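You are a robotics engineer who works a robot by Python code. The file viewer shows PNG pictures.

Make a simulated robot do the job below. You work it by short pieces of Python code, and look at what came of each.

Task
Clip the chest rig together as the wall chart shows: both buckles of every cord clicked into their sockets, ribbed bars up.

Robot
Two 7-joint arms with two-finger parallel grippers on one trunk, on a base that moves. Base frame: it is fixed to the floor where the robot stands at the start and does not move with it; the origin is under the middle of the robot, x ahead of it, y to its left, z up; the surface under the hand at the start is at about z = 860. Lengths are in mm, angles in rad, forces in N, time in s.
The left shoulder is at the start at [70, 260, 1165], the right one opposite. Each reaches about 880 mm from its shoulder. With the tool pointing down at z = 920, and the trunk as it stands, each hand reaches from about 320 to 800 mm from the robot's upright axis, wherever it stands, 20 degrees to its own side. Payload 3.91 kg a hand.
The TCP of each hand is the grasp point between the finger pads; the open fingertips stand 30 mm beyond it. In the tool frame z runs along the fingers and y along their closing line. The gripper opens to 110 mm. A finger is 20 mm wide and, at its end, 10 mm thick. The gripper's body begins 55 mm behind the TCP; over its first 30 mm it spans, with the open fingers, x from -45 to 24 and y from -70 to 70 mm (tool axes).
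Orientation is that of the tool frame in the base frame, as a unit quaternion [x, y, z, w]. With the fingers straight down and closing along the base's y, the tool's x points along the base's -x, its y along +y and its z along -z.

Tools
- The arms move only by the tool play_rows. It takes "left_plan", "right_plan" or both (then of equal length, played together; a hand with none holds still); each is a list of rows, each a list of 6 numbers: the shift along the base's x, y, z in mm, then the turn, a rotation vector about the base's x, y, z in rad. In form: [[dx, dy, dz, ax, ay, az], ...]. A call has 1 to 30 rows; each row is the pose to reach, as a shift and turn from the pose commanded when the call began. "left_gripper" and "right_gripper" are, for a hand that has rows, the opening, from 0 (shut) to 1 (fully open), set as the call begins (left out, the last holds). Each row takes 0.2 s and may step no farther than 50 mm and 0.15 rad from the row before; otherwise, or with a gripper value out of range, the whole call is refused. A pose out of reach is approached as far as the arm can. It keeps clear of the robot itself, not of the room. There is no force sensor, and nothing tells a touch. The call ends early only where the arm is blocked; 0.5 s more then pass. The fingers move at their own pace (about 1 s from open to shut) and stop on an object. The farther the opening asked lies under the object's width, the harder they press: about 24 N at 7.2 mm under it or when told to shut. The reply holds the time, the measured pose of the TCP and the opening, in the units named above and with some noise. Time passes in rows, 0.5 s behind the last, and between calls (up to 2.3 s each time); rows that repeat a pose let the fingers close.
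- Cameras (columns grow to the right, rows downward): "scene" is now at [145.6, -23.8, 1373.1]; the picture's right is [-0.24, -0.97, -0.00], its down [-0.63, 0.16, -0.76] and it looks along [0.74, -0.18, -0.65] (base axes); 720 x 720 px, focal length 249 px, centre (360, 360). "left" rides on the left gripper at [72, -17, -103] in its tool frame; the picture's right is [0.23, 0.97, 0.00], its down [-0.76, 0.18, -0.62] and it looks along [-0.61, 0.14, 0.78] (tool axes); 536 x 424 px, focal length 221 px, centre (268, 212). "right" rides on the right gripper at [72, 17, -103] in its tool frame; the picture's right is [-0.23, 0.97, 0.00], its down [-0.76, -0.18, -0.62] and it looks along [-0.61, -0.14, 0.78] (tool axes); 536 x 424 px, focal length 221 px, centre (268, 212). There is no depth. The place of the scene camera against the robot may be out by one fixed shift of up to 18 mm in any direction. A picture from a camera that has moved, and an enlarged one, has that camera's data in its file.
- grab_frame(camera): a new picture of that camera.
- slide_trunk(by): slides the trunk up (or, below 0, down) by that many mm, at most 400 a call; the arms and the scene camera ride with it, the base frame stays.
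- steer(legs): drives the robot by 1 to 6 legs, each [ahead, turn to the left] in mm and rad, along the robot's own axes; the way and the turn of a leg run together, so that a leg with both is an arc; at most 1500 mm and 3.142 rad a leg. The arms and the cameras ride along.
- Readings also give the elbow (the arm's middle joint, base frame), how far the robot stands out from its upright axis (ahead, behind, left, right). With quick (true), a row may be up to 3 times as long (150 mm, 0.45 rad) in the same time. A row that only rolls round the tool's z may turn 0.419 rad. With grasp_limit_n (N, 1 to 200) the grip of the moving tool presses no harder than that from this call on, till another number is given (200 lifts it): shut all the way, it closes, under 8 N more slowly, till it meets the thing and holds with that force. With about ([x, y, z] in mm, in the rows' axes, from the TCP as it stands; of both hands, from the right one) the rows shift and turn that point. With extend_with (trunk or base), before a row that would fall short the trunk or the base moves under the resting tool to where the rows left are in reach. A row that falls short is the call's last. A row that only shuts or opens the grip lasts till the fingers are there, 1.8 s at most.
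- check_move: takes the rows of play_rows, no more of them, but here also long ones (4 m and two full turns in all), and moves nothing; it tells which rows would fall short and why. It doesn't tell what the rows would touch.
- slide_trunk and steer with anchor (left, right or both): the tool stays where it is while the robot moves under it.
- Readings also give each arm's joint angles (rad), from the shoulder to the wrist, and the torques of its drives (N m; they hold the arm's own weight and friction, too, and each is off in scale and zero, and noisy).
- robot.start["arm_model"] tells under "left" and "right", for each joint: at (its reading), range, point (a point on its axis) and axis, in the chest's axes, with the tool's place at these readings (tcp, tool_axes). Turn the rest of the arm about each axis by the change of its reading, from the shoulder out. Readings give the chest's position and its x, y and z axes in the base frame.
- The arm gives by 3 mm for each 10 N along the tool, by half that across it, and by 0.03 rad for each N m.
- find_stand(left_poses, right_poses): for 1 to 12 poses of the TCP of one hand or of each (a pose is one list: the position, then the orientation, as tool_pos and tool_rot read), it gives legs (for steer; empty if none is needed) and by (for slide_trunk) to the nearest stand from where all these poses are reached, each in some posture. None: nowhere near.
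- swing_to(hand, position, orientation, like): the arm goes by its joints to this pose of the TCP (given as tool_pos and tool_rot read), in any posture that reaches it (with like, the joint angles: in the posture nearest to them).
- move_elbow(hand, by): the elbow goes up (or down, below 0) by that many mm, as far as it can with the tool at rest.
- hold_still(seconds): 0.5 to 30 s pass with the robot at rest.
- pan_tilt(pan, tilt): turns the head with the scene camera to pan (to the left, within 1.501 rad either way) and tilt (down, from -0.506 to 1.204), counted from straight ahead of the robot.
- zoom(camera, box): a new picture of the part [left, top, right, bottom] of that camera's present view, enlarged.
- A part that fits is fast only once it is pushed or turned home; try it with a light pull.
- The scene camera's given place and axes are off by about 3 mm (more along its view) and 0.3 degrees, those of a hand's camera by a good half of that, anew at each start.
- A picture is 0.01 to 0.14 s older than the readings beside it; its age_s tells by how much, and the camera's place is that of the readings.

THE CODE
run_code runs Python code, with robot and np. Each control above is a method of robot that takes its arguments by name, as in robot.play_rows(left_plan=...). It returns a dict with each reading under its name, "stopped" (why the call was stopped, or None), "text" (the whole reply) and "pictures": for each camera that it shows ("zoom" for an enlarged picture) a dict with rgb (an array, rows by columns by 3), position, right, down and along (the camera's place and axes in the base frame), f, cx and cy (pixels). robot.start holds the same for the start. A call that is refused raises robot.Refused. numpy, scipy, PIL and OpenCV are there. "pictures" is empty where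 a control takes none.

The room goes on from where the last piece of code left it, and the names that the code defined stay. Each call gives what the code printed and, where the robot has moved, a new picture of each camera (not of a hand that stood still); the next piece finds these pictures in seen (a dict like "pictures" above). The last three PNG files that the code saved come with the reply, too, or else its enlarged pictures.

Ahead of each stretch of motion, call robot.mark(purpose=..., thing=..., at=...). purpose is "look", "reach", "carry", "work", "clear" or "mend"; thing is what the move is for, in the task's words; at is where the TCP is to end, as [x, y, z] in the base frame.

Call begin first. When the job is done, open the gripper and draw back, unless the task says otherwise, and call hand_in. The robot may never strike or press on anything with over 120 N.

Request:
begin()

```text
The code runs in /workdir/runs/start0.
clock: 0.0
left_tool_pos: [583.1, 142.7, 1237.1]
left_tool_rot: [0.0, 1.0, -0.001, 0.001]
left_grip_width: 110.2
left_joint angles: [2.424, -0.113, -2.529, 0.941, -1.459, 1.255, 2.234]
left_joint torques: [24.21, 5.24, -0.1, -8.05, -0.33, -0.33, -0.13]
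left_elbow: [335.5, 198.1, 1430.8]
right_tool_pos: [467.9, -315.0, 1139.4]
right_tool_rot: [0.0, 1.0, 0.0, 0.001]
right_grip_width: 110.4
right_joint angles: [2.445, 0.677, -2.084, 1.888, -1.459, 0.644, 2.642]
right_joint torques: [15.98, -6.17, 6.67, -3.37, -0.04, 0.05, -0.07]
right_elbow: [280.5, -477.2, 1396.5]
trunk travel left (down, up): [-675.0, 265.0]
robot x, y, heading: [-1.3, -2.2, 0.004]
stands out: [637.0, 284.0, 323.0, 555.0]
chest position: [0.3, 0.6, 1164.9]
chest axes: [[1.0, 0.0, -0.0002], [0.0, 1.0, 0.0001], [0.0002, -0.0001, 1.0]]
head pan, tilt: [-0.243, 0.709]
at 0 s; pictures: scene, right, left
```

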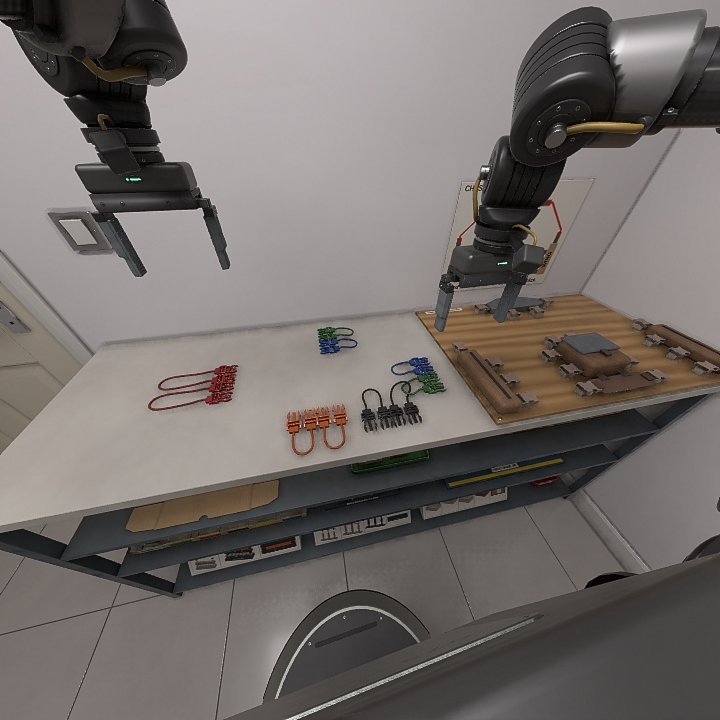

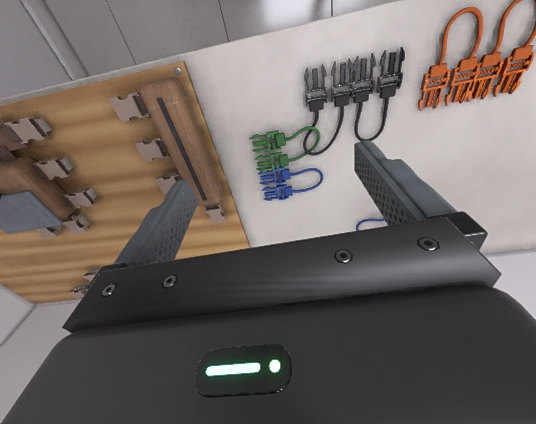

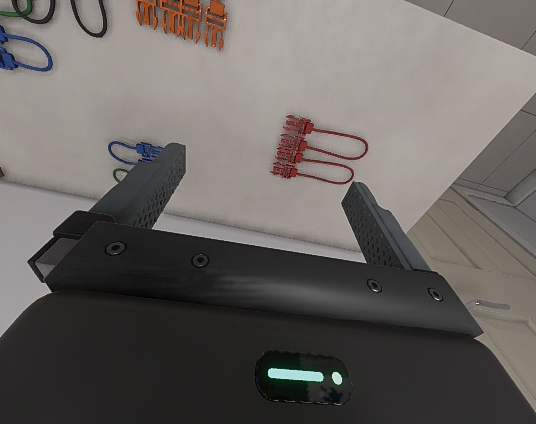

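```python
from PIL import Image
import json
print(robot.start.keys())
for k,v in robot.start['pictures'].items():
    print(k,{a:b for a,b in v.items() if a!='rgb'})
z1=robot.zoom(camera='scene',box=[430,160,610,340])
z2=robot.zoom(camera='scene',box=[420,230,720,530])
z3=robot.zoom(camera='scene',box=[270,290,470,490])
print(z1['text'])
print(robot.start['arm_model'])
```

```text
dict_keys(['stopped', 'text', 'clock', 'left_tool_pos', 'left_tool_rot', 'left_grip_width', 'left_joint angles', 'left_joint torques', 'left_elbow', 'right_tool_pos', 'right_tool_rot', 'right_grip_width', 'right_joint angles', 'right_joint torques', 'right_elbow', 'trunk travel left (down, up)', 'robot x, y, heading', 'stands out', 'chest position', 'chest axes', 'head pan, tilt', 'pictures', 'arm_model'])
scene {'position': array([ 145.6,  -23.8, 1373.1]), 'right': array([-2.407e-01, -9.706e-01, -1.000e-04]), 'down': array([-0.6318,  0.1568, -0.7591]), 'along': array([ 0.7368, -0.1827, -0.651 ]), 'f': 249.3, 'cx': 360.0, 'cy': 360.0, 'age_s': 0.046}
right {'position': array([ 395.3, -297.4, 1242.4]), 'right': array([ 0.2266,  0.974 , -0.    ]), 'down': array([ 0.762 , -0.1772,  0.6229]), 'along': array([ 0.6067, -0.1411, -0.7823]), 'f': 221.1, 'cx': 268.0, 'cy': 212.0, 'age_s': 0.03}
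left {'position': array([ 510.7,  125.5, 1340.6]), 'right': array([-2.277e-01,  9.737e-01,  1.000e-04]), 'down': array([0.7613, 0.1779, 0.6235]), 'along': array([ 0.6071,  0.142 , -0.7818]), 'f': 221.1, 'cx': 268.0, 'cy': 212.0, 'age_s': 0.044}
4.00 times; it has an f, cx and cy of its own
{'left': {'at': [2.42391, -0.11414, -2.52846, 0.94143, -1.45997, 1.25542, 2.23437], 'range': [[-1.15192, 2.96706], [-0.40143, 2.56563], [-2.56563, 2.56563], [0.03491, 2.51327], [-1.46608, 1.46608], [-2.00713, 2.00713], [-3.00197, 3.00197]], 'point': [[69.8, 187.9, 0.1], [69.8, 260.3, 0.0], [143.9, 247.4, 85.0], [334.7, 199.5, 265.1], [537.4, 84.3, 286.7], [582.8, 142.3, 262.7], [582.8, 142.3, 207.7]], 'axis': [[0.0, -1.0, 0.0001], [-0.7535, 0.0001, 0.6575], [-0.6532, 0.1138, -0.7486], [0.4949, 0.8125, -0.3083], [-0.1907, -0.2446, -0.9507], [-0.7879, 0.6159, -0.0004], [-0.0004, 0.0002, 1.0]], 'slides': [False, False, False, False, False, False, False], 'tcp': [582.9, 142.3, 72.7], 'tool_axes': [[-1.0, 0.0, -0.0004], [0.0, 1.0, -0.0002], [0.0004, -0.0002, -1.0]]}, 'right': {'at': [2.44468, 0.67684, -2.08462, 1.88792, -1.45997, 0.6435, 2.64208], 'range': [[-1.15192, 2.96706], [-0.40143, 2.56563], [-2.56563, 2.56563], [0.03491, 2.51327], [-1.46608, 1.46608], [-2.00713, 2.00713], [-3.00197, 3.00197]], 'point': [[69.8, -187.6, 0.1], [69.8, -260.0, 0.1], [126.6, -331.1, 68.0], [281.6, -475.9, 229.6], [427.5, -292.8, 227.6], [468.3, -315.1, 165.6], [468.3, -315.1, 110.6]], 'axis': [[0.0, -1.0, 0.0001], [0.767, -0.0001, -0.6417], [0.5002, -0.6263, 0.598], [-0.4704, 0.3832, 0.7949], [0.702, -0.3834, 0.6002], [0.4794, 0.8776, -0.0002], [0.0001, -0.0003, -1.0]], 'slides': [False, False, False, False, False, False, False], 'tcp': [468.3, -315.2, -24.4], 'tool_axes': [[-1.0, 0.0005, -0.0001], [0.0005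, 1.0, -0.0003], [0.0001, -0.0003, -1.0]]}}
at 0 s; pictures: 002_zoom.png, 003_zoom.png, 004_zoom.png
```

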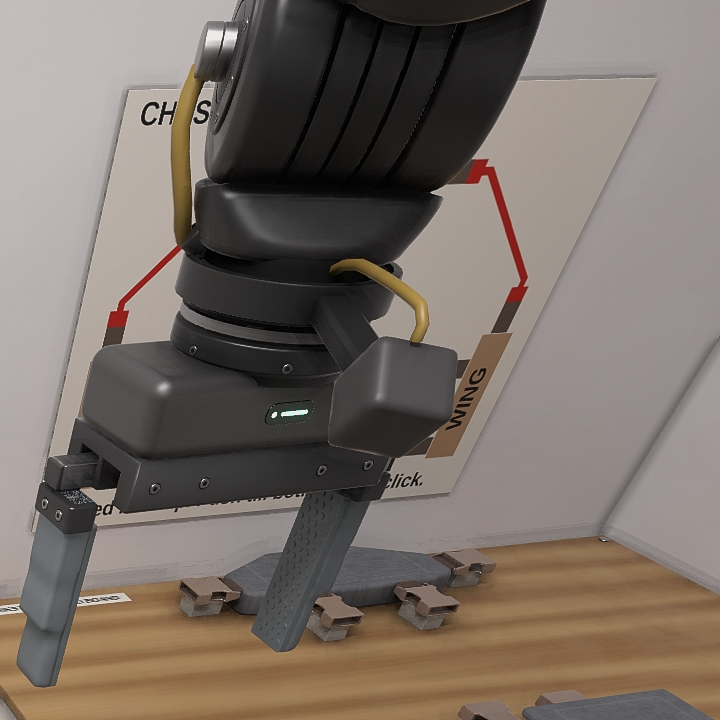

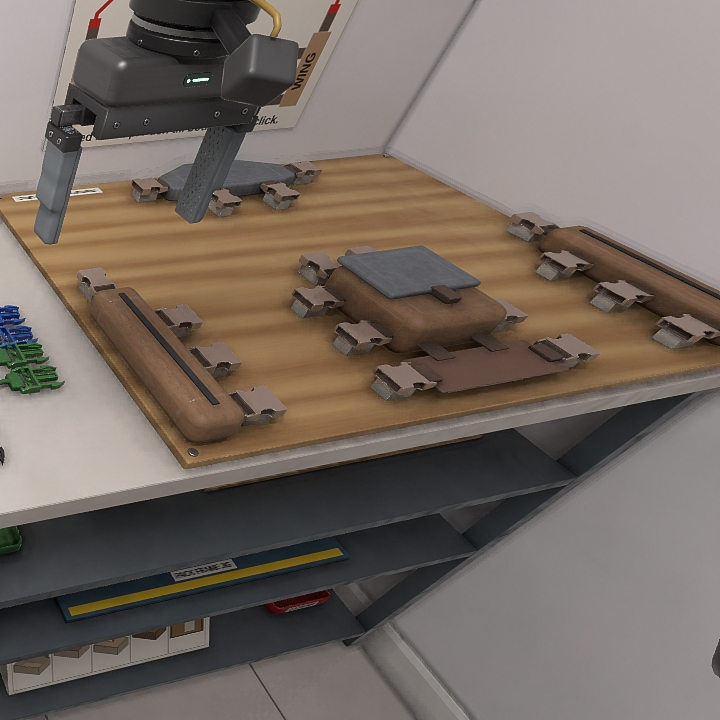

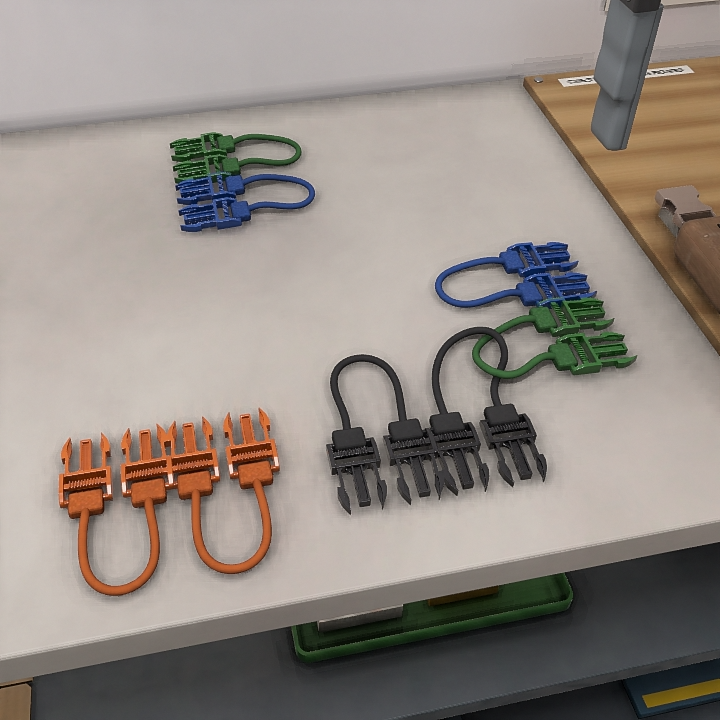

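```python
import time
Z=[]
for b in ([280,385,360,465],[355,350,455,450],[440,325,540,425]):
    Z.append(robot.zoom(camera='scene',box=b))
print(Z[0]['pictures']['zoom'].keys())
```

```text
dict_keys(['position', 'right', 'down', 'along', 'f', 'cx', 'cy', 'age_s', 'rgb'])
at 0 s; pictures: 005_zoom.png, 006_zoom.png, 007_zoom.png
```

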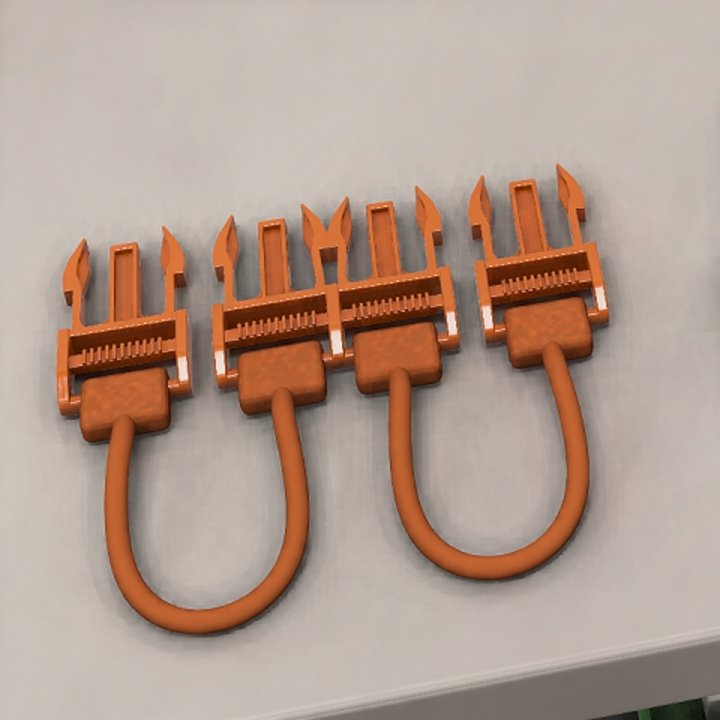

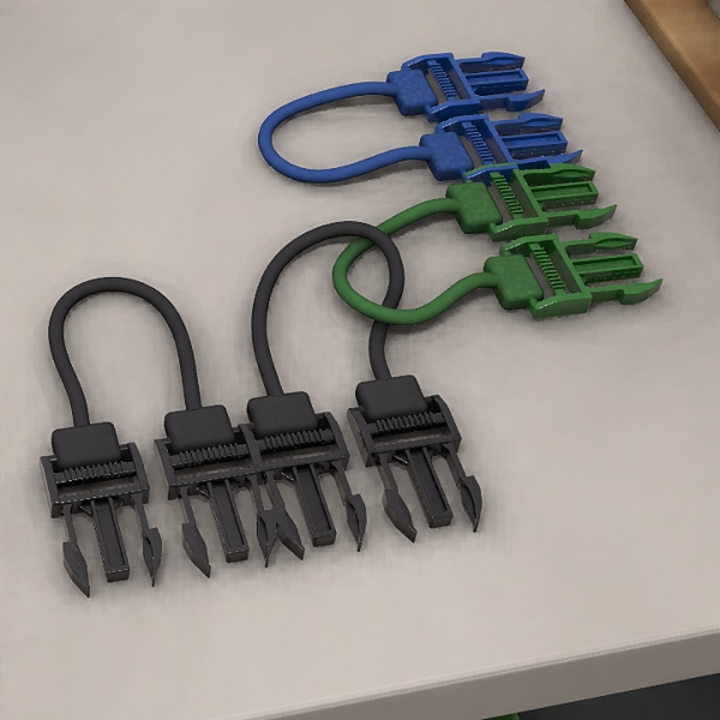

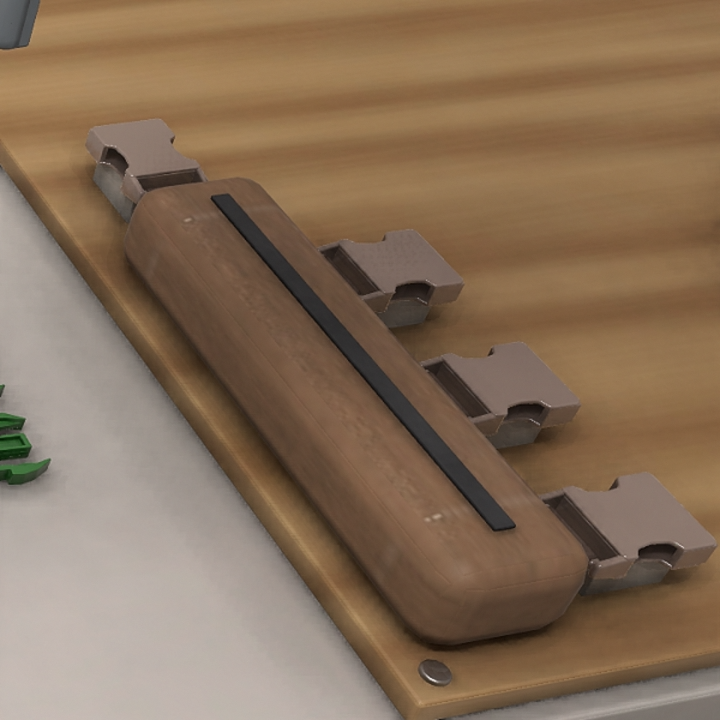

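```python
import cv2
from scipy.spatial.transform import Rotation as R
def ray(p,u,v):
    d=np.array(p['along'])+np.array(p['right'])*(u-p['cx'])/p['f']+np.array(p['down'])*(v-p['cy'])/p['f']
    return np.array(p['position'],float),d/np.linalg.norm(d)
def onz(p,u,v,z):
    o,d=ray(p,u,v); return o+d*(z-o[2])/d[2]
def proj(p,X):
    X=np.asarray(X,float)-np.array(p['position'])
    a=X@np.array(p['along'])
    return np.stack([p['cx']+p['f']*(X@np.array(p['right']))/a,p['cy']+p['f']*(X@np.array(p['down']))/a],-1)
def tri(obs):
    A=np.zeros((3,3));b=np.zeros(3)
    for p,u,v in obs:
        o,d=ray(p,u,v);M=np.eye(3)-np.outer(d,d);A+=M;b+=M@o
    X=np.linalg.solve(A,b)
    return X,[np.round(proj(p,X)-[u,v],1) for p,u,v in obs]
def ortho(p,x0,x1,y0,y1,z,s=1.0,grid=50):
    # image up = +x, image left = +y
    H=int((x1-x0)*s);W=int((y1-y0)*s)
    xs=x1-(np.arange(H)+.5)/s; ys=y1-(np.arange(W)+.5)/s
    X=np.stack(np.broadcast_arrays(xs[:,None],ys[None,:],np.array(z)),-1)
    uv=proj(p,X).astype(np.float32)
    a=(X-np.array(p['position']))@np.array(p['along'])
    uv[a<1]=-10
    im=cv2.remap(np.ascontiguousarray(p['rgb']).astype(np.uint8),uv[...,0]-.5,uv[...,1]-.5,cv2.INTER_CUBIC)
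    if grid:
        for x in np.arange(np.ceil(x0/grid)*grid,x1,grid):
            r=int((x1-x)*s); im[r,::4]=(0,255,255); cv2.putText(im,str(int(x)),(2,r-2),0,.4,(255,255,0),1)
        for y in np.arange(np.ceil(y0/grid)*grid,y1,grid):
            c=min(int((y1-y)*s),W-1); im[::4,c]=(0,255,255); cv2.putText(im,str(int(y)),(c+2,12),0,.4,(255,255,0),1)
    return im
def save(im,n): Image.fromarray(np.ascontiguousarray(im).astype(np.uint8)).save(n)
S0=robot.start['pictures']
save(ortho(S0['scene'],300,1100,-1300,700,860,0.7,100),'o1.png')
save(ortho(S0['right'],300,1100,-900,200,860,1,100),'o2.png')
save(ortho(S0['left'],300,1100,-400,700,860,1,100),'o3.png')
```

```text
Traceback (most recent call last):
  File "code3", line 35, in <module>
    save(ortho(S0['scene'],300,1100,-1300,700,860,0.7,100),'o1.png')
         ~~~~~^^^^^^^^^^^^^^^^^^^^^^^^^^^^^^^^^^^^^^^^^^^^
  File "code3", line 29, in ortho
    r=int((x1-x)*s); im[r,::4]=(0,255,255); cv2.putText(im,str(int(x)),(2,r-2),0,.4,(255,255,0),1)
                     ~~^^^^^^^
IndexError: index 560 is out of bounds for axis 0 with size 560
at 0 s; pictures: none, as the robot has not moved
```

```python
def ortho(p,x0,x1,y0,y1,z,s=1.0,grid=50):
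    H=int((x1-x0)*s);W=int((y1-y0)*s)
    xs=x1-(np.arange(H)+.5)/s; ys=y1-(np.arange(W)+.5)/s
    X=np.stack(np.broadcast_arrays(xs[:,None],ys[None,:],np.array(z)),-1)
    uv=proj(p,X).astype(np.float32)
    a=(X-np.array(p['position']))@np.array(p['along'])
    uv[a<1]=-10
    im=cv2.remap(np.ascontiguousarray(p['rgb']).astype(np.uint8),uv[...,0]-.5,uv[...,1]-.5,cv2.INTER_CUBIC)
    if grid:
        for x in np.arange(np.ceil(x0/grid)*grid,x1,grid):
            r=min(int((x1-x)*s),H-1); im[r,::4]=(0,255,255); cv2.putText(im,str(int(x)),(2,r-2),0,.4,(255,255,0),1)
        for y in np.arange(np.ceil(y0/grid)*grid,y1,grid):
            c=min(int((y1-y)*s),W-1); im[::4,c]=(0,255,255); cv2.putText(im,str(int(y)),(c+2,12),0,.4,(255,255,0),1)
    return im
S0=robot.start['pictures']
save(ortho(S0['scene'],300,1100,-1300,700,860,0.7,100),'o1.png')
save(ortho(S0['right'],300,1100,-900,200,860,1,100),'o2.png')
save(ortho(S0['left'],300,1100,-400,700,860,1,100),'o3.png')
```

```text
at 0 s; pictures: o1.png, o2.png, o3.png
```

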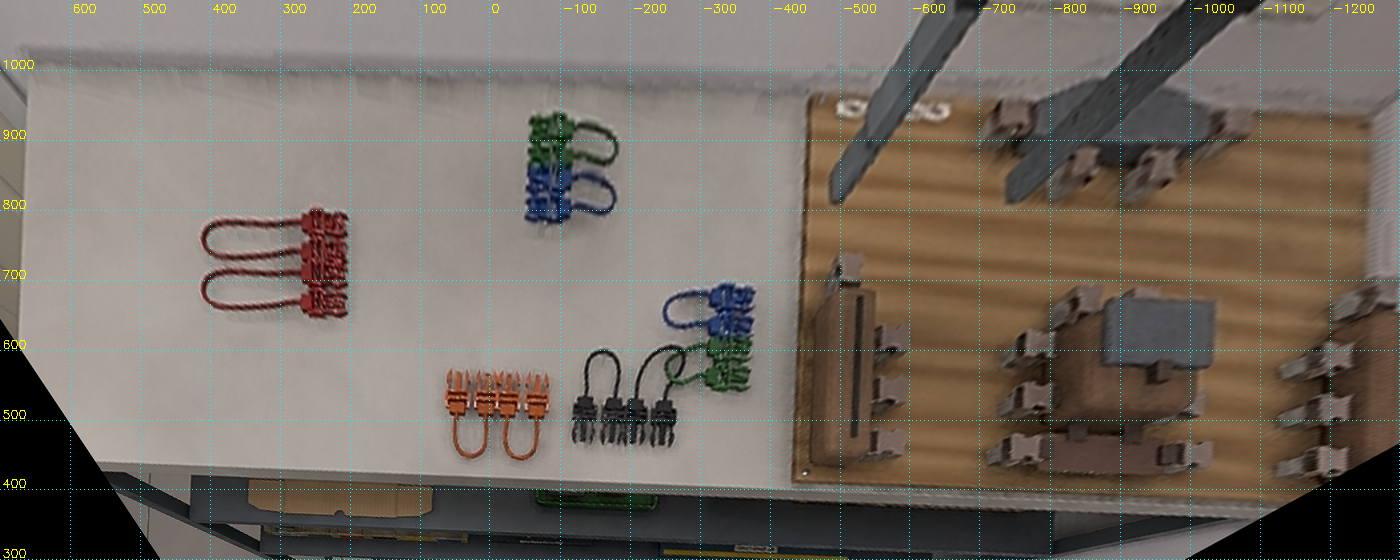

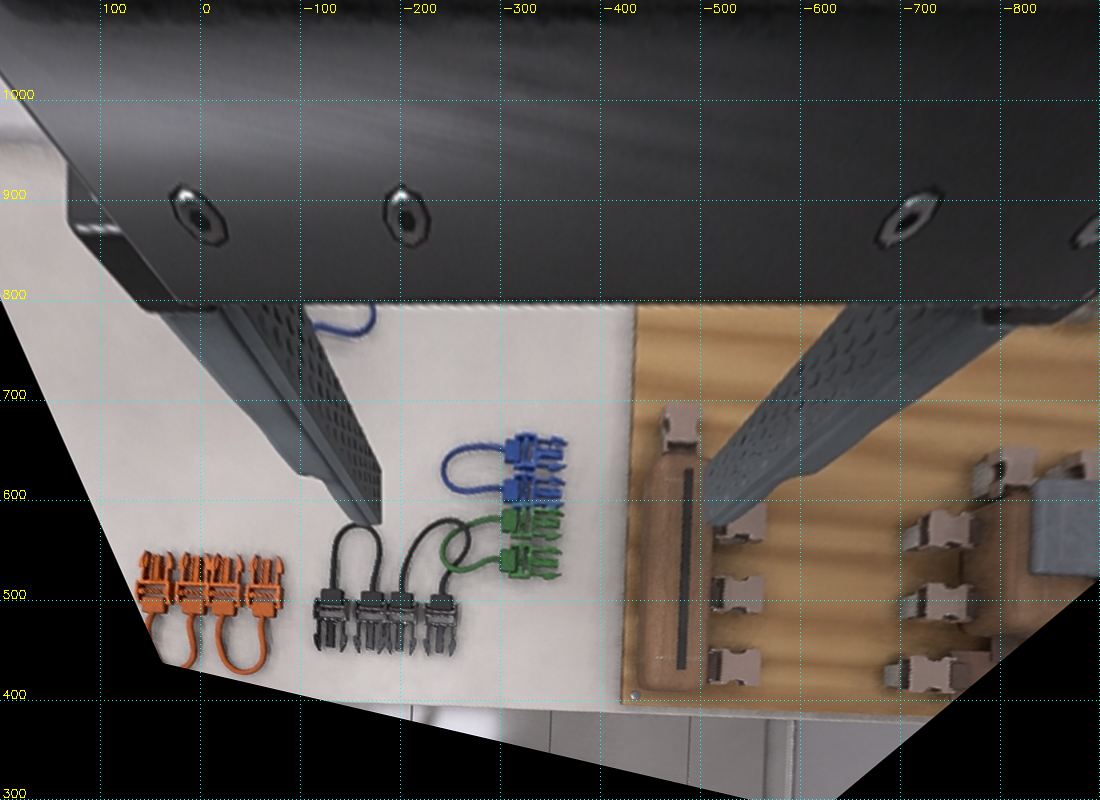

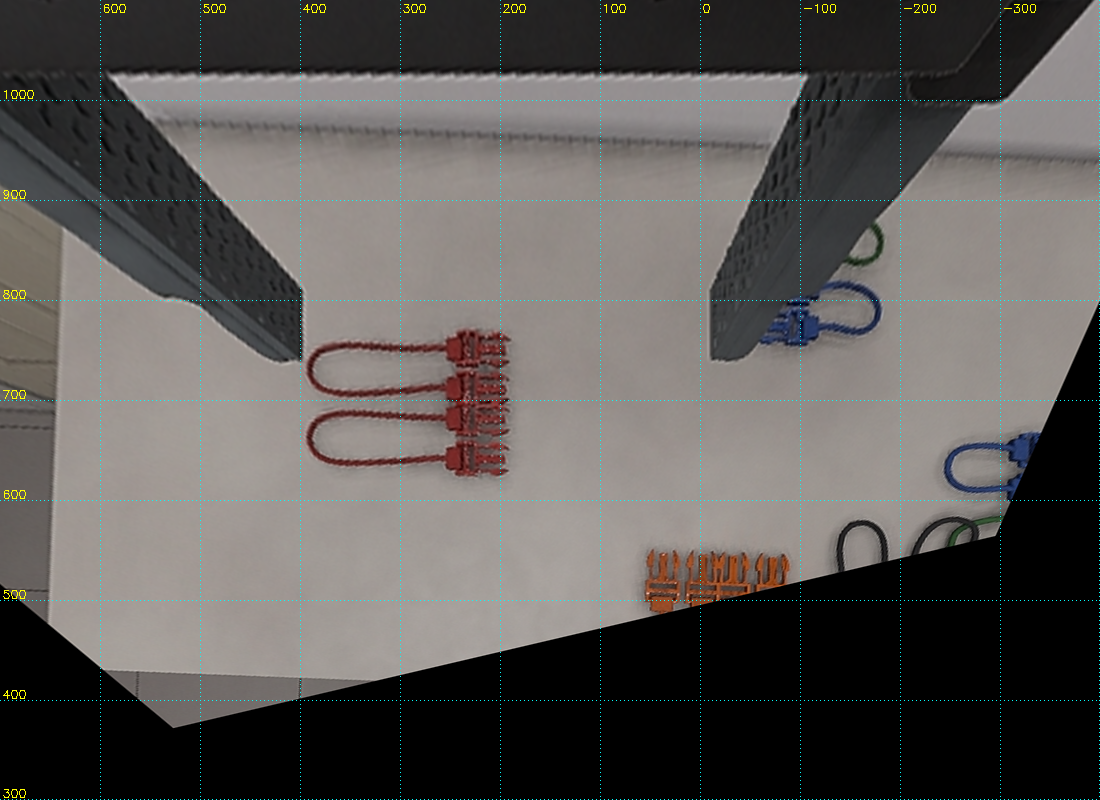

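```python
def zm(cam,box):
    return robot.zoom(camera=cam,box=[float(b) for b in box])['pictures']['zoom']
def zat(cam,p,X,half):
    u,v=proj(p,X); W=p['rgb'].shape[1];H=p['rgb'].shape[0]
    hy=half*H/W
    u=np.clip(u,half,W-half);v=np.clip(v,hy,H-hy)
    return zm(cam,[u-half,v-hy,u+half,v+hy])
zr1=zat('right',S0['right'],[560,-280,865],50)
zr2=zat('right',S0['right'],[490,-180,865],60)
zr3=zat('right',S0['right'],[510,-10,865],60)
print(zr1['rgb'].shape,zr1['f'],zr1['cx'],zr1['cy'])
```

```text
(424, 536, 3) 1185.4 104.0 552.1
at 0 s; pictures: 008_zoom.png, 009_zoom.png, 010_zoom.png
```

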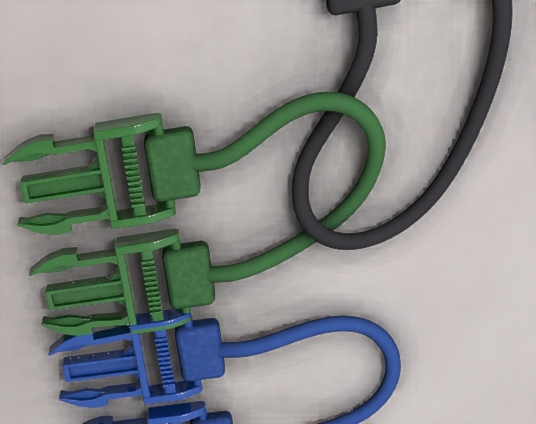

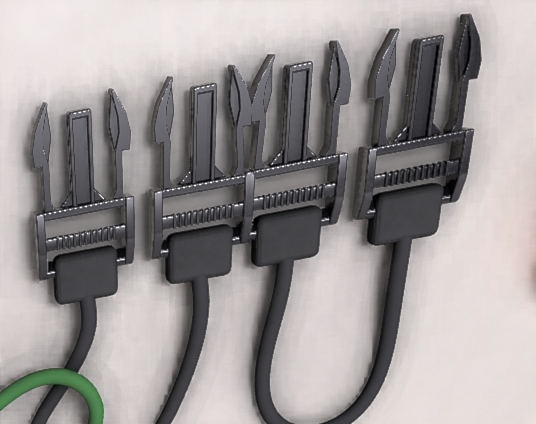

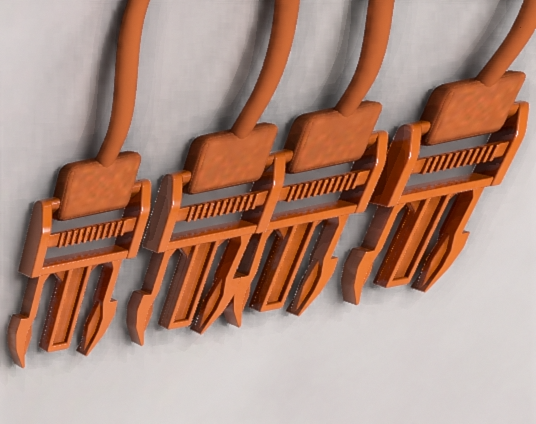

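```python
save(ortho(zr2,435,535,-275,-100,868,7,10),'o1.png')
save(ortho(zr1,490,640,-380,-200,866,6,10),'o2.png')
save(ortho(zr3,470,560,-95,75,868,7,10),'o3.png')
```

```text
at 0 s; pictures: o1.png, o2.png, o3.png
```

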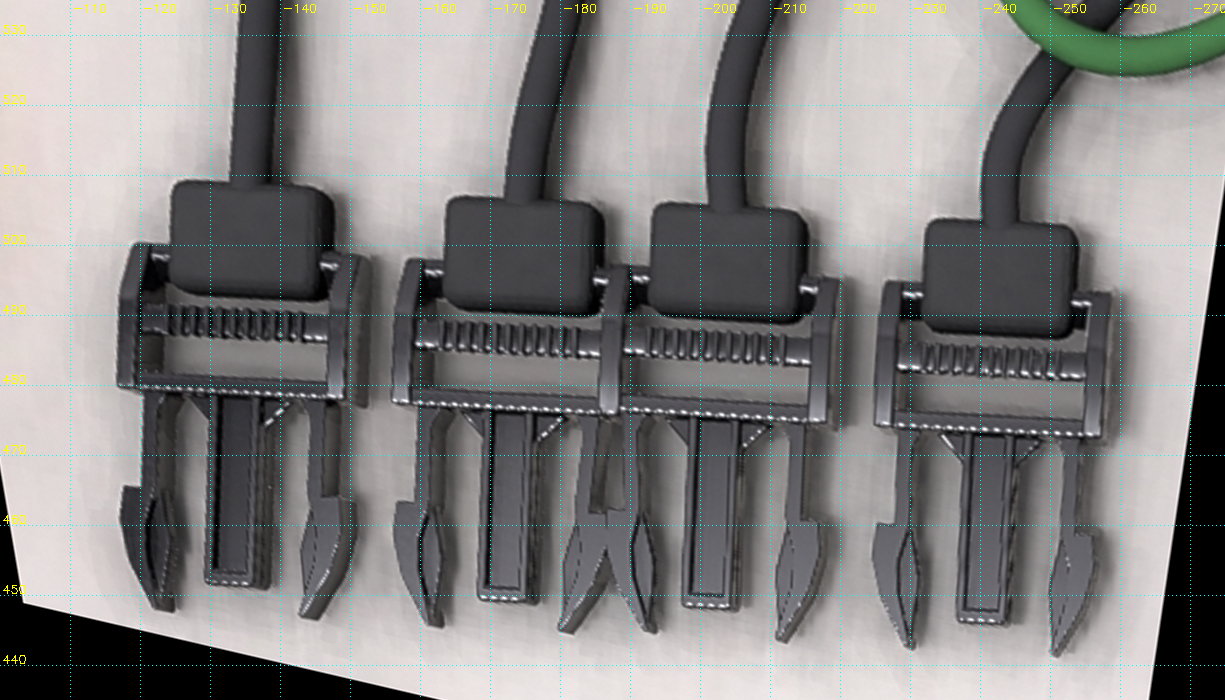

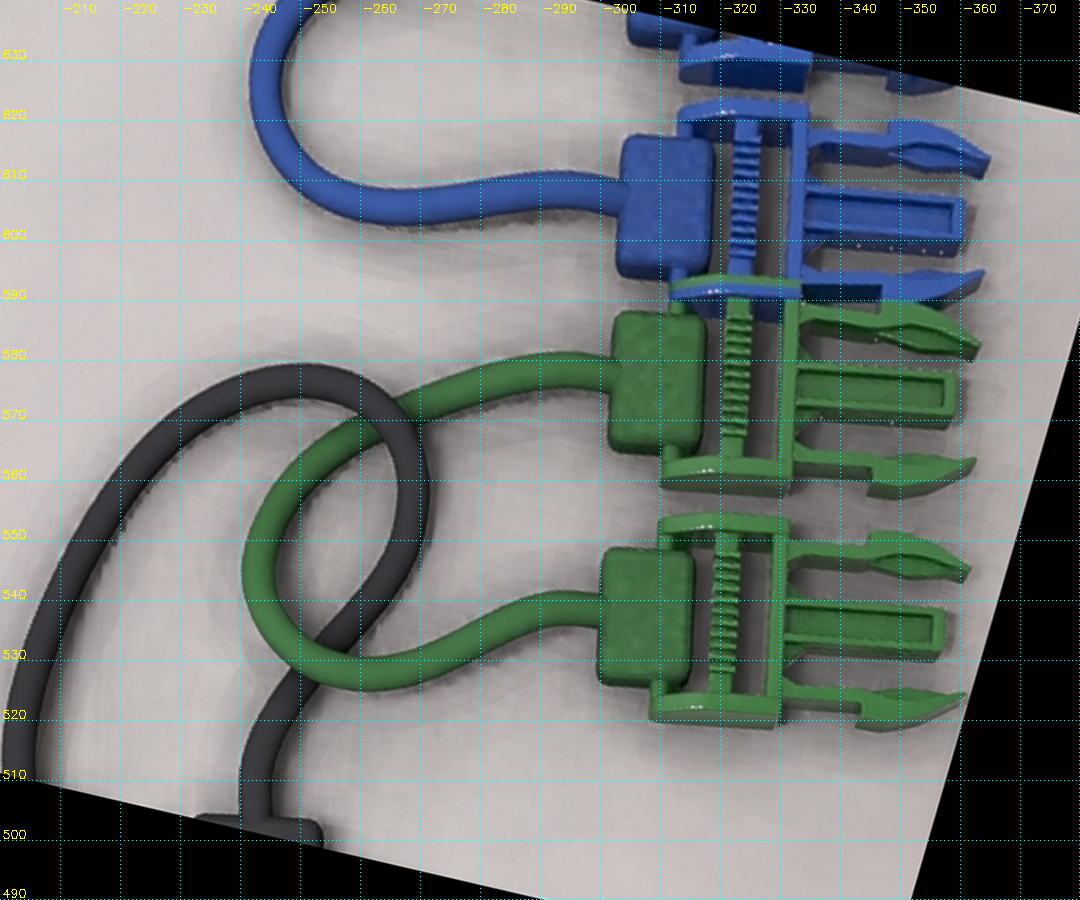

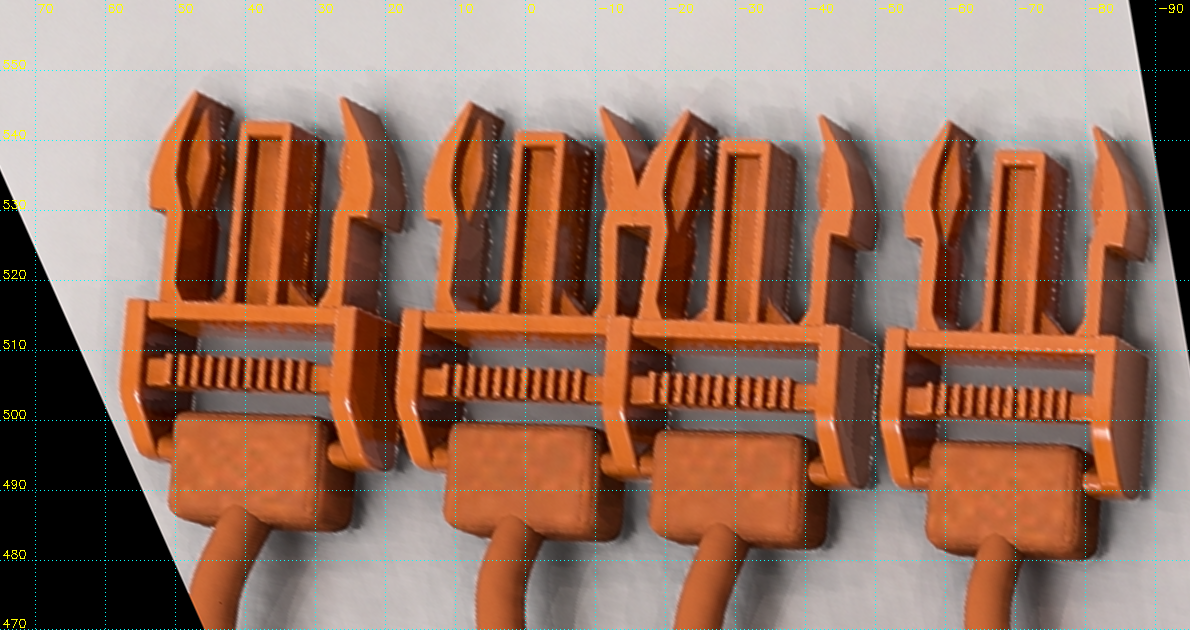

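```python
from scipy.optimize import least_squares
AM=robot.start['arm_model']
def rodr(a,t):
    K=np.array([[0,-a[2],a[1]],[a[2],0,-a[0]],[-a[1],a[0],0]]);return np.eye(3)+np.sin(t)*K+(1-np.cos(t))*K@K
MD={}
for h in AM:
    m=AM[h];ax=np.array(m['axis']);ax/=np.linalg.norm(ax,axis=1)[:,None]
    MD[h]=dict(at=np.array(m['at']),rng=np.array(m['range']),pt=np.array(m['point']),ax=ax,tcp=np.array(m['tcp']),R=np.array(m['tool_axes']).T)
def fk(h,q,full=False):
    m=MD[h];Rr=np.eye(3);t=np.zeros(3);P=[];A=[]
    for i in range(7):
        P.append(Rr@m['pt'][i]+t);A.append(Rr@m['ax'][i])
        Q=rodr(m['ax'][i],q[i]-m['at'][i]);t=t+Rr@(m['pt'][i]-Q@m['pt'][i]);Rr=Rr@Q
    p=Rr@m['tcp']+t;Ro=Rr@m['R']
    return (p,Ro,np.array(P),np.array(A)) if full else (p,Ro)
def ik(h,p,Ro,q0,it=60,marg=0.03):
    m=MD[h];q=np.array(q0,float);lo=m['rng'][:,0]+marg;hi=m['rng'][:,1]-marg
    q=np.clip(q,lo,hi)
    for k in range(it):
        pp,RR,P,A=fk(h,q,True)
        e=np.r_[p-pp,200*R.from_matrix(Ro@RR.T).as_rotvec()]
        if np.linalg.norm(e)<0.3:break
        J=np.vstack([np.cross(A,pp-P).T,200*A.T])
        free=np.ones(7,bool)
        for _ in range(3):
            Jf=J*free
            dq=Jf.T@np.linalg.solve(Jf@Jf.T+100*np.eye(6),e)
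            bad=((q+dq<lo)&(q<=lo+1e-6))|((q+dq>hi)&(q>=hi-1e-6))
            if not bad.any():break
            free&=~bad
        n=np.abs(dq).max()
        if n>0.3:dq*=0.3/n
        q=np.clip(q+dq,lo,hi)
    return q,np.linalg.norm(e)
def Rdown(yaw):
    # yaw = direction of tool -x in the floor plane
    return R.from_euler('z',yaw).as_matrix()@np.diag([-1.,1,-1])
for dz in (-275,-150):
  for h in ['left']:
    print(h,dz)
    ys=range(900,-401,-100)
    print('     ',' '.join('%5d'%y for y in ys))
    for x in range(800,-401,-100):
        row=[]
        for y in ys:
            best=None
            for q0 in (MD[h]['at'],[0.9,0.5,-0.5,1.2,0,0,0],[1.5,1.0,-1.5,1.2,-1,1,1],[0.3,1.2,-1.2,1.2,-1,1,1]):
                ok=False
                for yaw in (0,np.pi):
                    q,e=ik(h,np.array([x,y,dz]),Rdown(yaw),q0,40)
                    if e<1: ok=True;break
                if ok:best=q;break
            row.append('  ok ' if best is not None else '  .  ')
        print('%5d'%x,' '.join(row))
```

```text
left -275
        900   800   700   600   500   400   300   200   100     0  -100  -200  -300  -400
  800   .     .     .     .     .     .     .     .     .     .     .     .     .     .  
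  700   .     .     .     .     ok    ok    ok    ok    ok    ok    .     .     .     .  
  600   .     .     .     ok    ok    ok    ok    ok    ok    ok    .     .     .     .  
  500   .     .     ok    ok    ok    ok    ok    ok    ok    ok    ok    .     .     .  
  400   .     ok    ok    ok    ok    ok    ok    ok    ok    ok    ok    .     .     .  
  300   .     ok    ok    ok    ok    .     .     .     ok    ok    ok    .     .     .  
  200   ok    ok    ok    ok    .     .     .     .     .     ok    .     .     .     .  
  100   ok    ok    ok    ok    .     .     .     .     .     .     .     .     .     .  
    0   ok    ok    ok    ok    .     .     .     .     .     .     .     .     .     .  
 -100   ok    ok    ok    ok    ok    .     .     .     .     .     .     .     .     .  
 -200   .     ok    ok    ok    .     .     .     .     .     .     .     .     .     .  
 -300   .     .     ok    .     .     .     .     .     .     .     .     .     .     .  
 -400   .     .     ok    .     .     .     .     .     .     .     .     .     .     .  
left -150
        900   800   700   600   500   400   300   200   100     0  -100  -200  -300  -400
  800   .     .     .     .     .     .     .     .     .     .     .     .     .     .  
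  700   .     .     .     .     ok    ok    ok    ok    ok    ok    .     .     .     .  
  600   .     .     .     .     ok    ok    ok    ok    ok    ok    .     .     .     .  
  500   .     .     .     ok    ok    ok    ok    ok    ok    ok    ok    .     .     .  
  400   .     ok    ok    ok    ok    ok    ok    ok    ok    ok    ok    .     .     .  
  300   ok    ok    ok    ok    ok    .     .     .     .     ok    ok    .     .     .  
  200   ok    ok    ok    ok    .     .     .     .     .     ok    .     .     .     .  
  100   ok    ok    ok    ok    .     .     .     .     .     .     .     .     .     .  
    0   ok    ok    ok    ok    .     .     .     .     .     .     .     .     .     .  
 -100   ok    ok    ok    ok    ok    .     .     .     .     .     .     .     .     .  
 -200   .     ok    ok    ok    .     .     .     .     .     .     .     .     .     .  
 -300   .     ok    ok    .     .     .     .     .     .     .     .     .     .     .  
 -400   .     .     ok    .     .     .     .     .     .     .     .     .     .     .
at 0 s; pictures: none, as the robot has not moved
```

```python
def mosaic(cam,box,k=6):
    # returns one big picture (k times) of a box of the present view
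    W,H=(720,720) if cam=='scene' else (536,424)
    tw,th=W/k,H/k
    l,t,r,b=box
    nx=int(np.ceil((r-l)/(tw-4)));ny=int(np.ceil((b-t)/(th-4)))
    big=np.zeros((int((b-t)*k),int((r-l)*k),3),np.uint8)
    f0=None
    for i in range(nx):
        for j in range(ny):
            x0=min(l+i*(tw-4),W-tw);y0=min(t+j*(th-4),H-th)
            p=zm(cam,[x0,y0,x0+tw,y0+th])
            if f0 is None:
                f0=(249.3 if cam=='scene' else 221.1)*k
                out=dict(p);out['f']=f0;out['cx']=(W/2-l)*k;out['cy']=(H/2-t)*k
            s=f0/p['f']
            M=np.array([[s,0,out['cx']-s*p['cx']+0.5*s-0.5],[0,s,out['cy']-s*p['cy']+0.5*s-0.5]])
            w=cv2.warpAffine(np.ascontiguousarray(p['rgb']),M,big.shape[1::-1],flags=cv2.INTER_CUBIC)
            mk=np.zeros(p['rgb'].shape[:2],np.uint8);mk[1:-1,1:-1]=255
            mk=cv2.warpAffine(mk,M,big.shape[1::-1],flags=cv2.INTER_NEAREST)
            big[mk>0]=w[mk>0]
    out['rgb']=big
    return out
t=time.time()
M0s=mosaic('scene',[140,280,720,470])
M0r=mosaic('right',[0,0,536,260])
M0l=mosaic('left',[0,0,400,200])
print(time.time()-t)
save(ortho(M0s,400,960,-440,420,868,1.6,50),'o1.png')
save(ortho(M0r,380,720,-900,100,868,1.6,50),'o2.png')
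save(ortho(M0l,480,960,-440,420,868,1.6,50),'o3.png')
```

```text
50.94607710838318
at 0 s; pictures: o1.png, o2.png, o3.png
```

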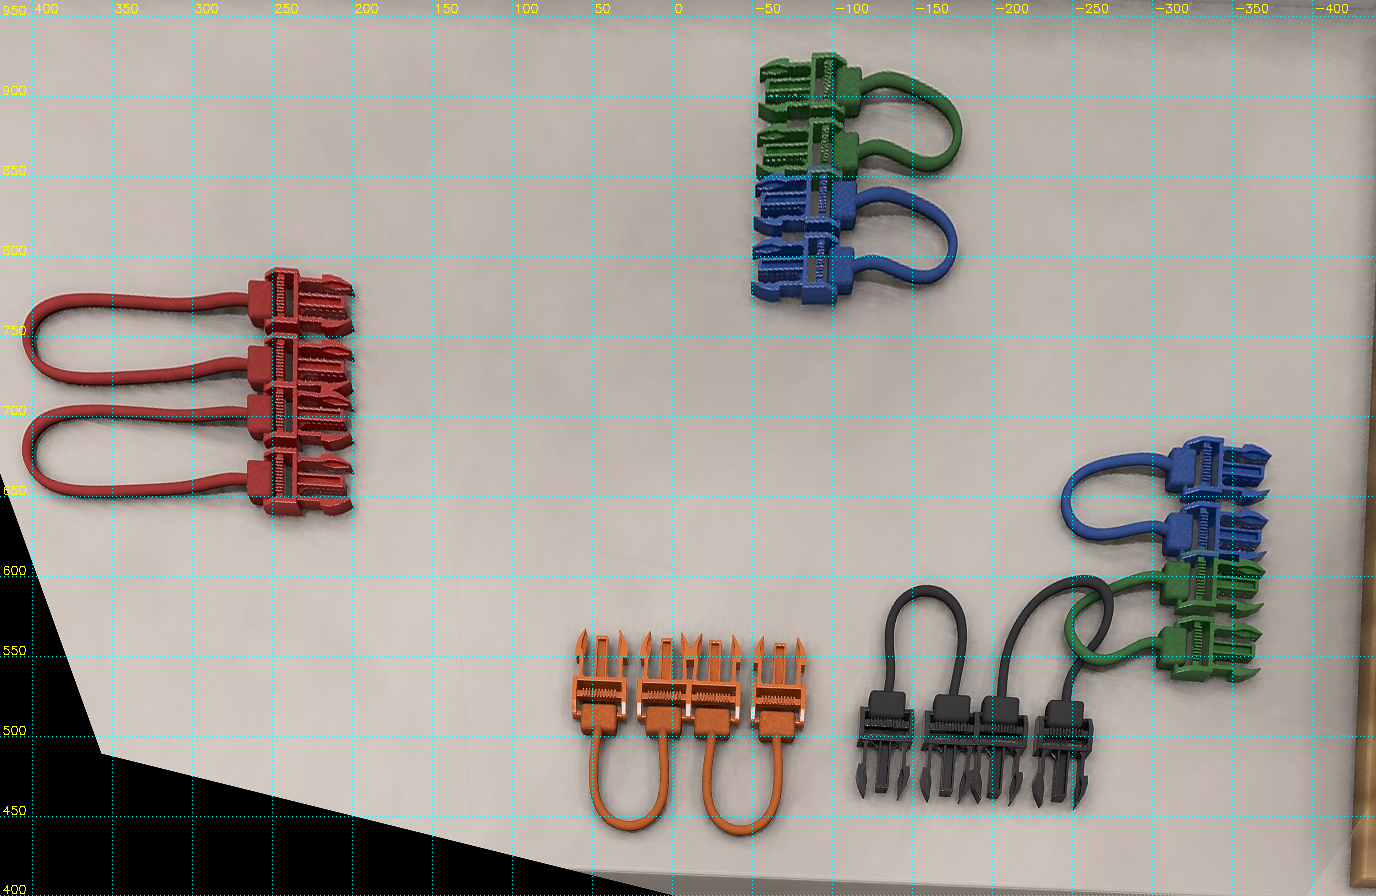

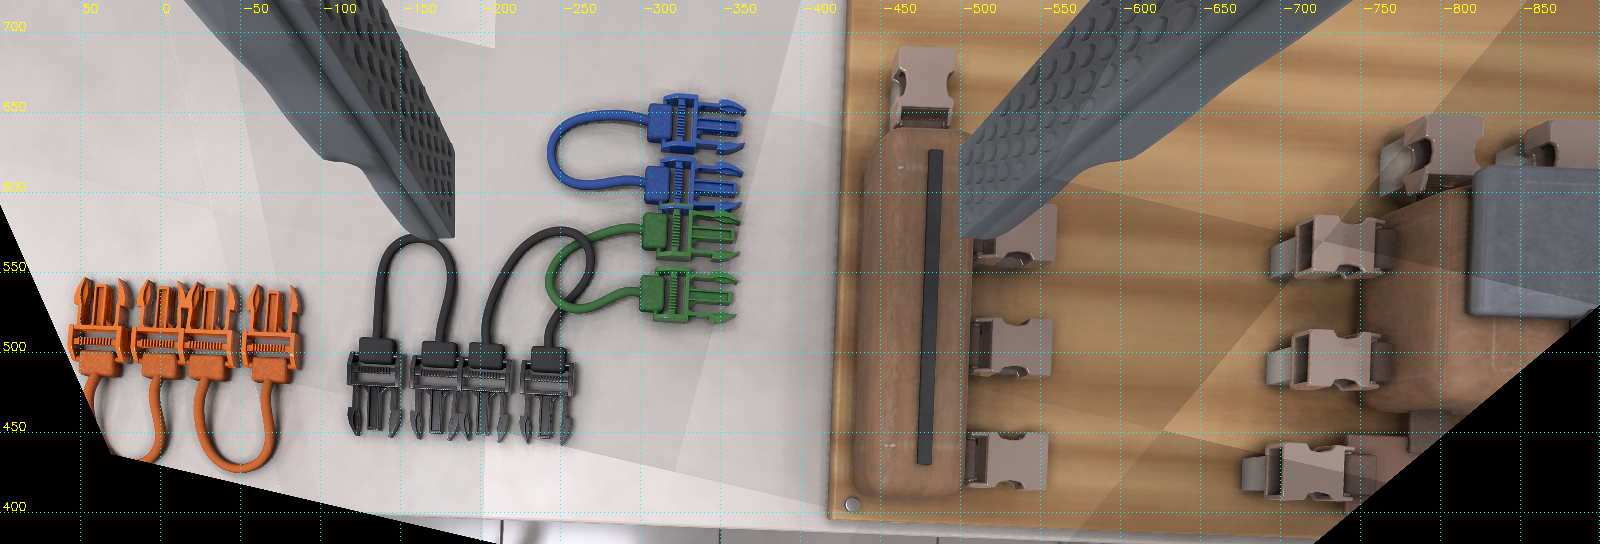

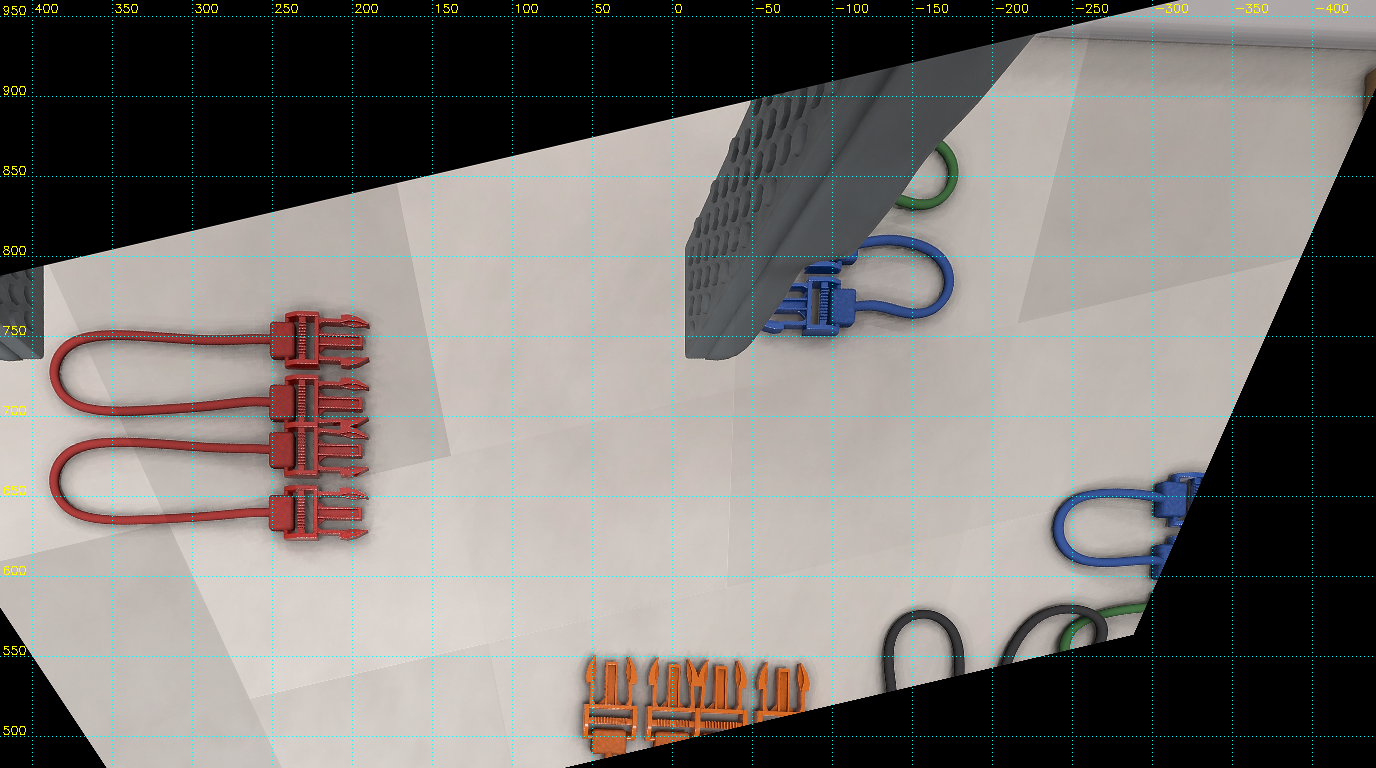

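```python
robot.mark(purpose='look',thing='board and the room beside the table',at=[583,143,1237])
r=robot.pan_tilt(pan=-1.15,tilt=0.6)
print(r['text'])
```

```text
clock: 1.6
left_tool_pos: [583.1, 142.7, 1237.1]
left_tool_rot: [0.0, 1.0, -0.001, 0.001]
left_grip_width: 110.2
left_joint angles: [2.424, -0.113, -2.529, 0.941, -1.459, 1.255, 2.234]
left_joint torques: [23.86, 5.36, -0.5, -8.13, -0.3, -0.32, -0.11]
left_elbow: [335.5, 198.1, 1430.8]
right_tool_pos: [467.9, -315.0, 1139.4]
right_tool_rot: [0.0, 1.0, 0.0, 0.001]
right_grip_width: 110.4
right_joint angles: [2.445, 0.677, -2.084, 1.888, -1.459, 0.644, 2.642]
right_joint torques: [15.84, -6.18, 6.57, -2.85, -0.02, 0.04, -0.02]
right_elbow: [280.5, -477.2, 1396.5]
trunk travel left (down, up): [-675.0, 265.0]
robot x, y, heading: [-1.3, -2.2, 0.004]
stands out: [637.0, 284.0, 323.0, 555.0]
chest position: [0.3, 0.6, 1164.9]
chest axes: [[1.0, 0.0, -0.0002], [0.0, 1.0, 0.0001], [0.0002, -0.0001, 1.0]]
head pan, tilt: [-1.15, 0.6]
at 2 s; pictures: scene
```

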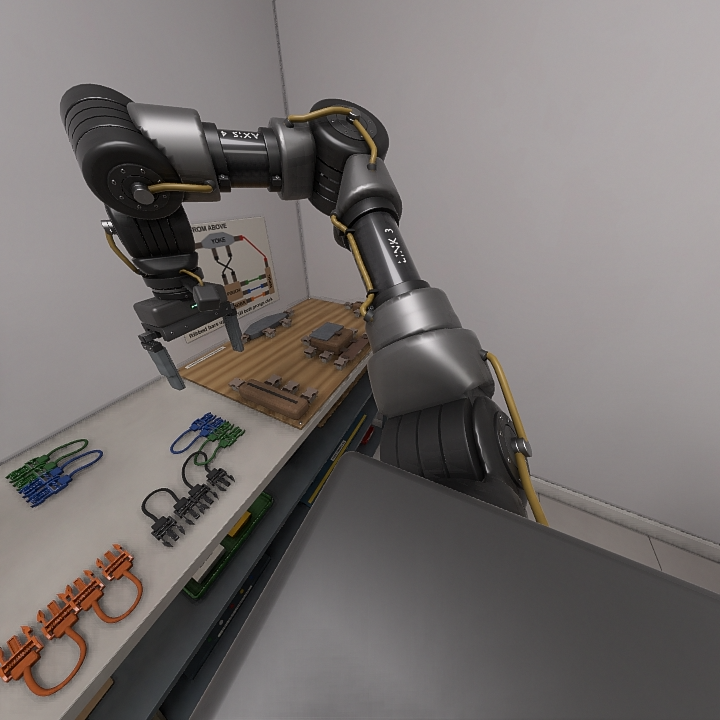

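```python
S1=r['pictures']['scene']
print({a:b for a,b in S1.items() if a!='rgb'})
c1=zm('scene',[170,210,300,340])
b1=zm('scene',[220,290,380,450])
print('wall floor',onz(S1,560,500,0),onz(S1,710,565,0))
print('corner',onz(S1,309,297,868))
print('base front',[onz(S0['scene'],360,590,z) for z in (200,300,400)])
```

```text
Traceback (most recent call last):
  File "code10", line 1, in <module>
    S1=r['pictures']['scene']
       ~~~~~~~~~~~~~^^^^^^^^^
KeyError: 'scene'
at 2 s; pictures: none, as the robot has not moved
```

```python
S1=seen['scene']
print({a:b for a,b in S1.items() if a!='rgb'})
c1=zm('scene',[170,210,300,340])
b1=zm('scene',[220,290,380,450])
print('wall floor',onz(S1,560,500,0),onz(S1,710,565,0))
print('corner',onz(S1,309,297,885))
print('base front',[onz(S0['scene'],360,590,z) for z in (200,300,400)])
```

```text
{'position': array([  92.5,  -94.4, 1384.1]), 'right': array([-9.125e-01, -4.091e-01,  1.000e-04]), 'down': array([-0.231 ,  0.515 , -0.8255]), 'along': array([ 0.3376, -0.7533, -0.5644]), 'f': 249.3, 'cx': 360.0, 'cy': 360.0, 'age_s': 0.046}
wall floor [ -613.31706104 -1161.24482284     0.        ] [-1169.5306536  -1101.14211398     0.        ]
corner [  909.78843723 -1216.22531504   885.        ]
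base front [array([279.21182967, -56.82183354, 200.        ]), array([267.82219283, -54.00691294, 300.        ]), array([256.432556  , -51.19199234, 400.        ])]
at 2 s; pictures: 066_zoom.png, 067_zoom.png
```

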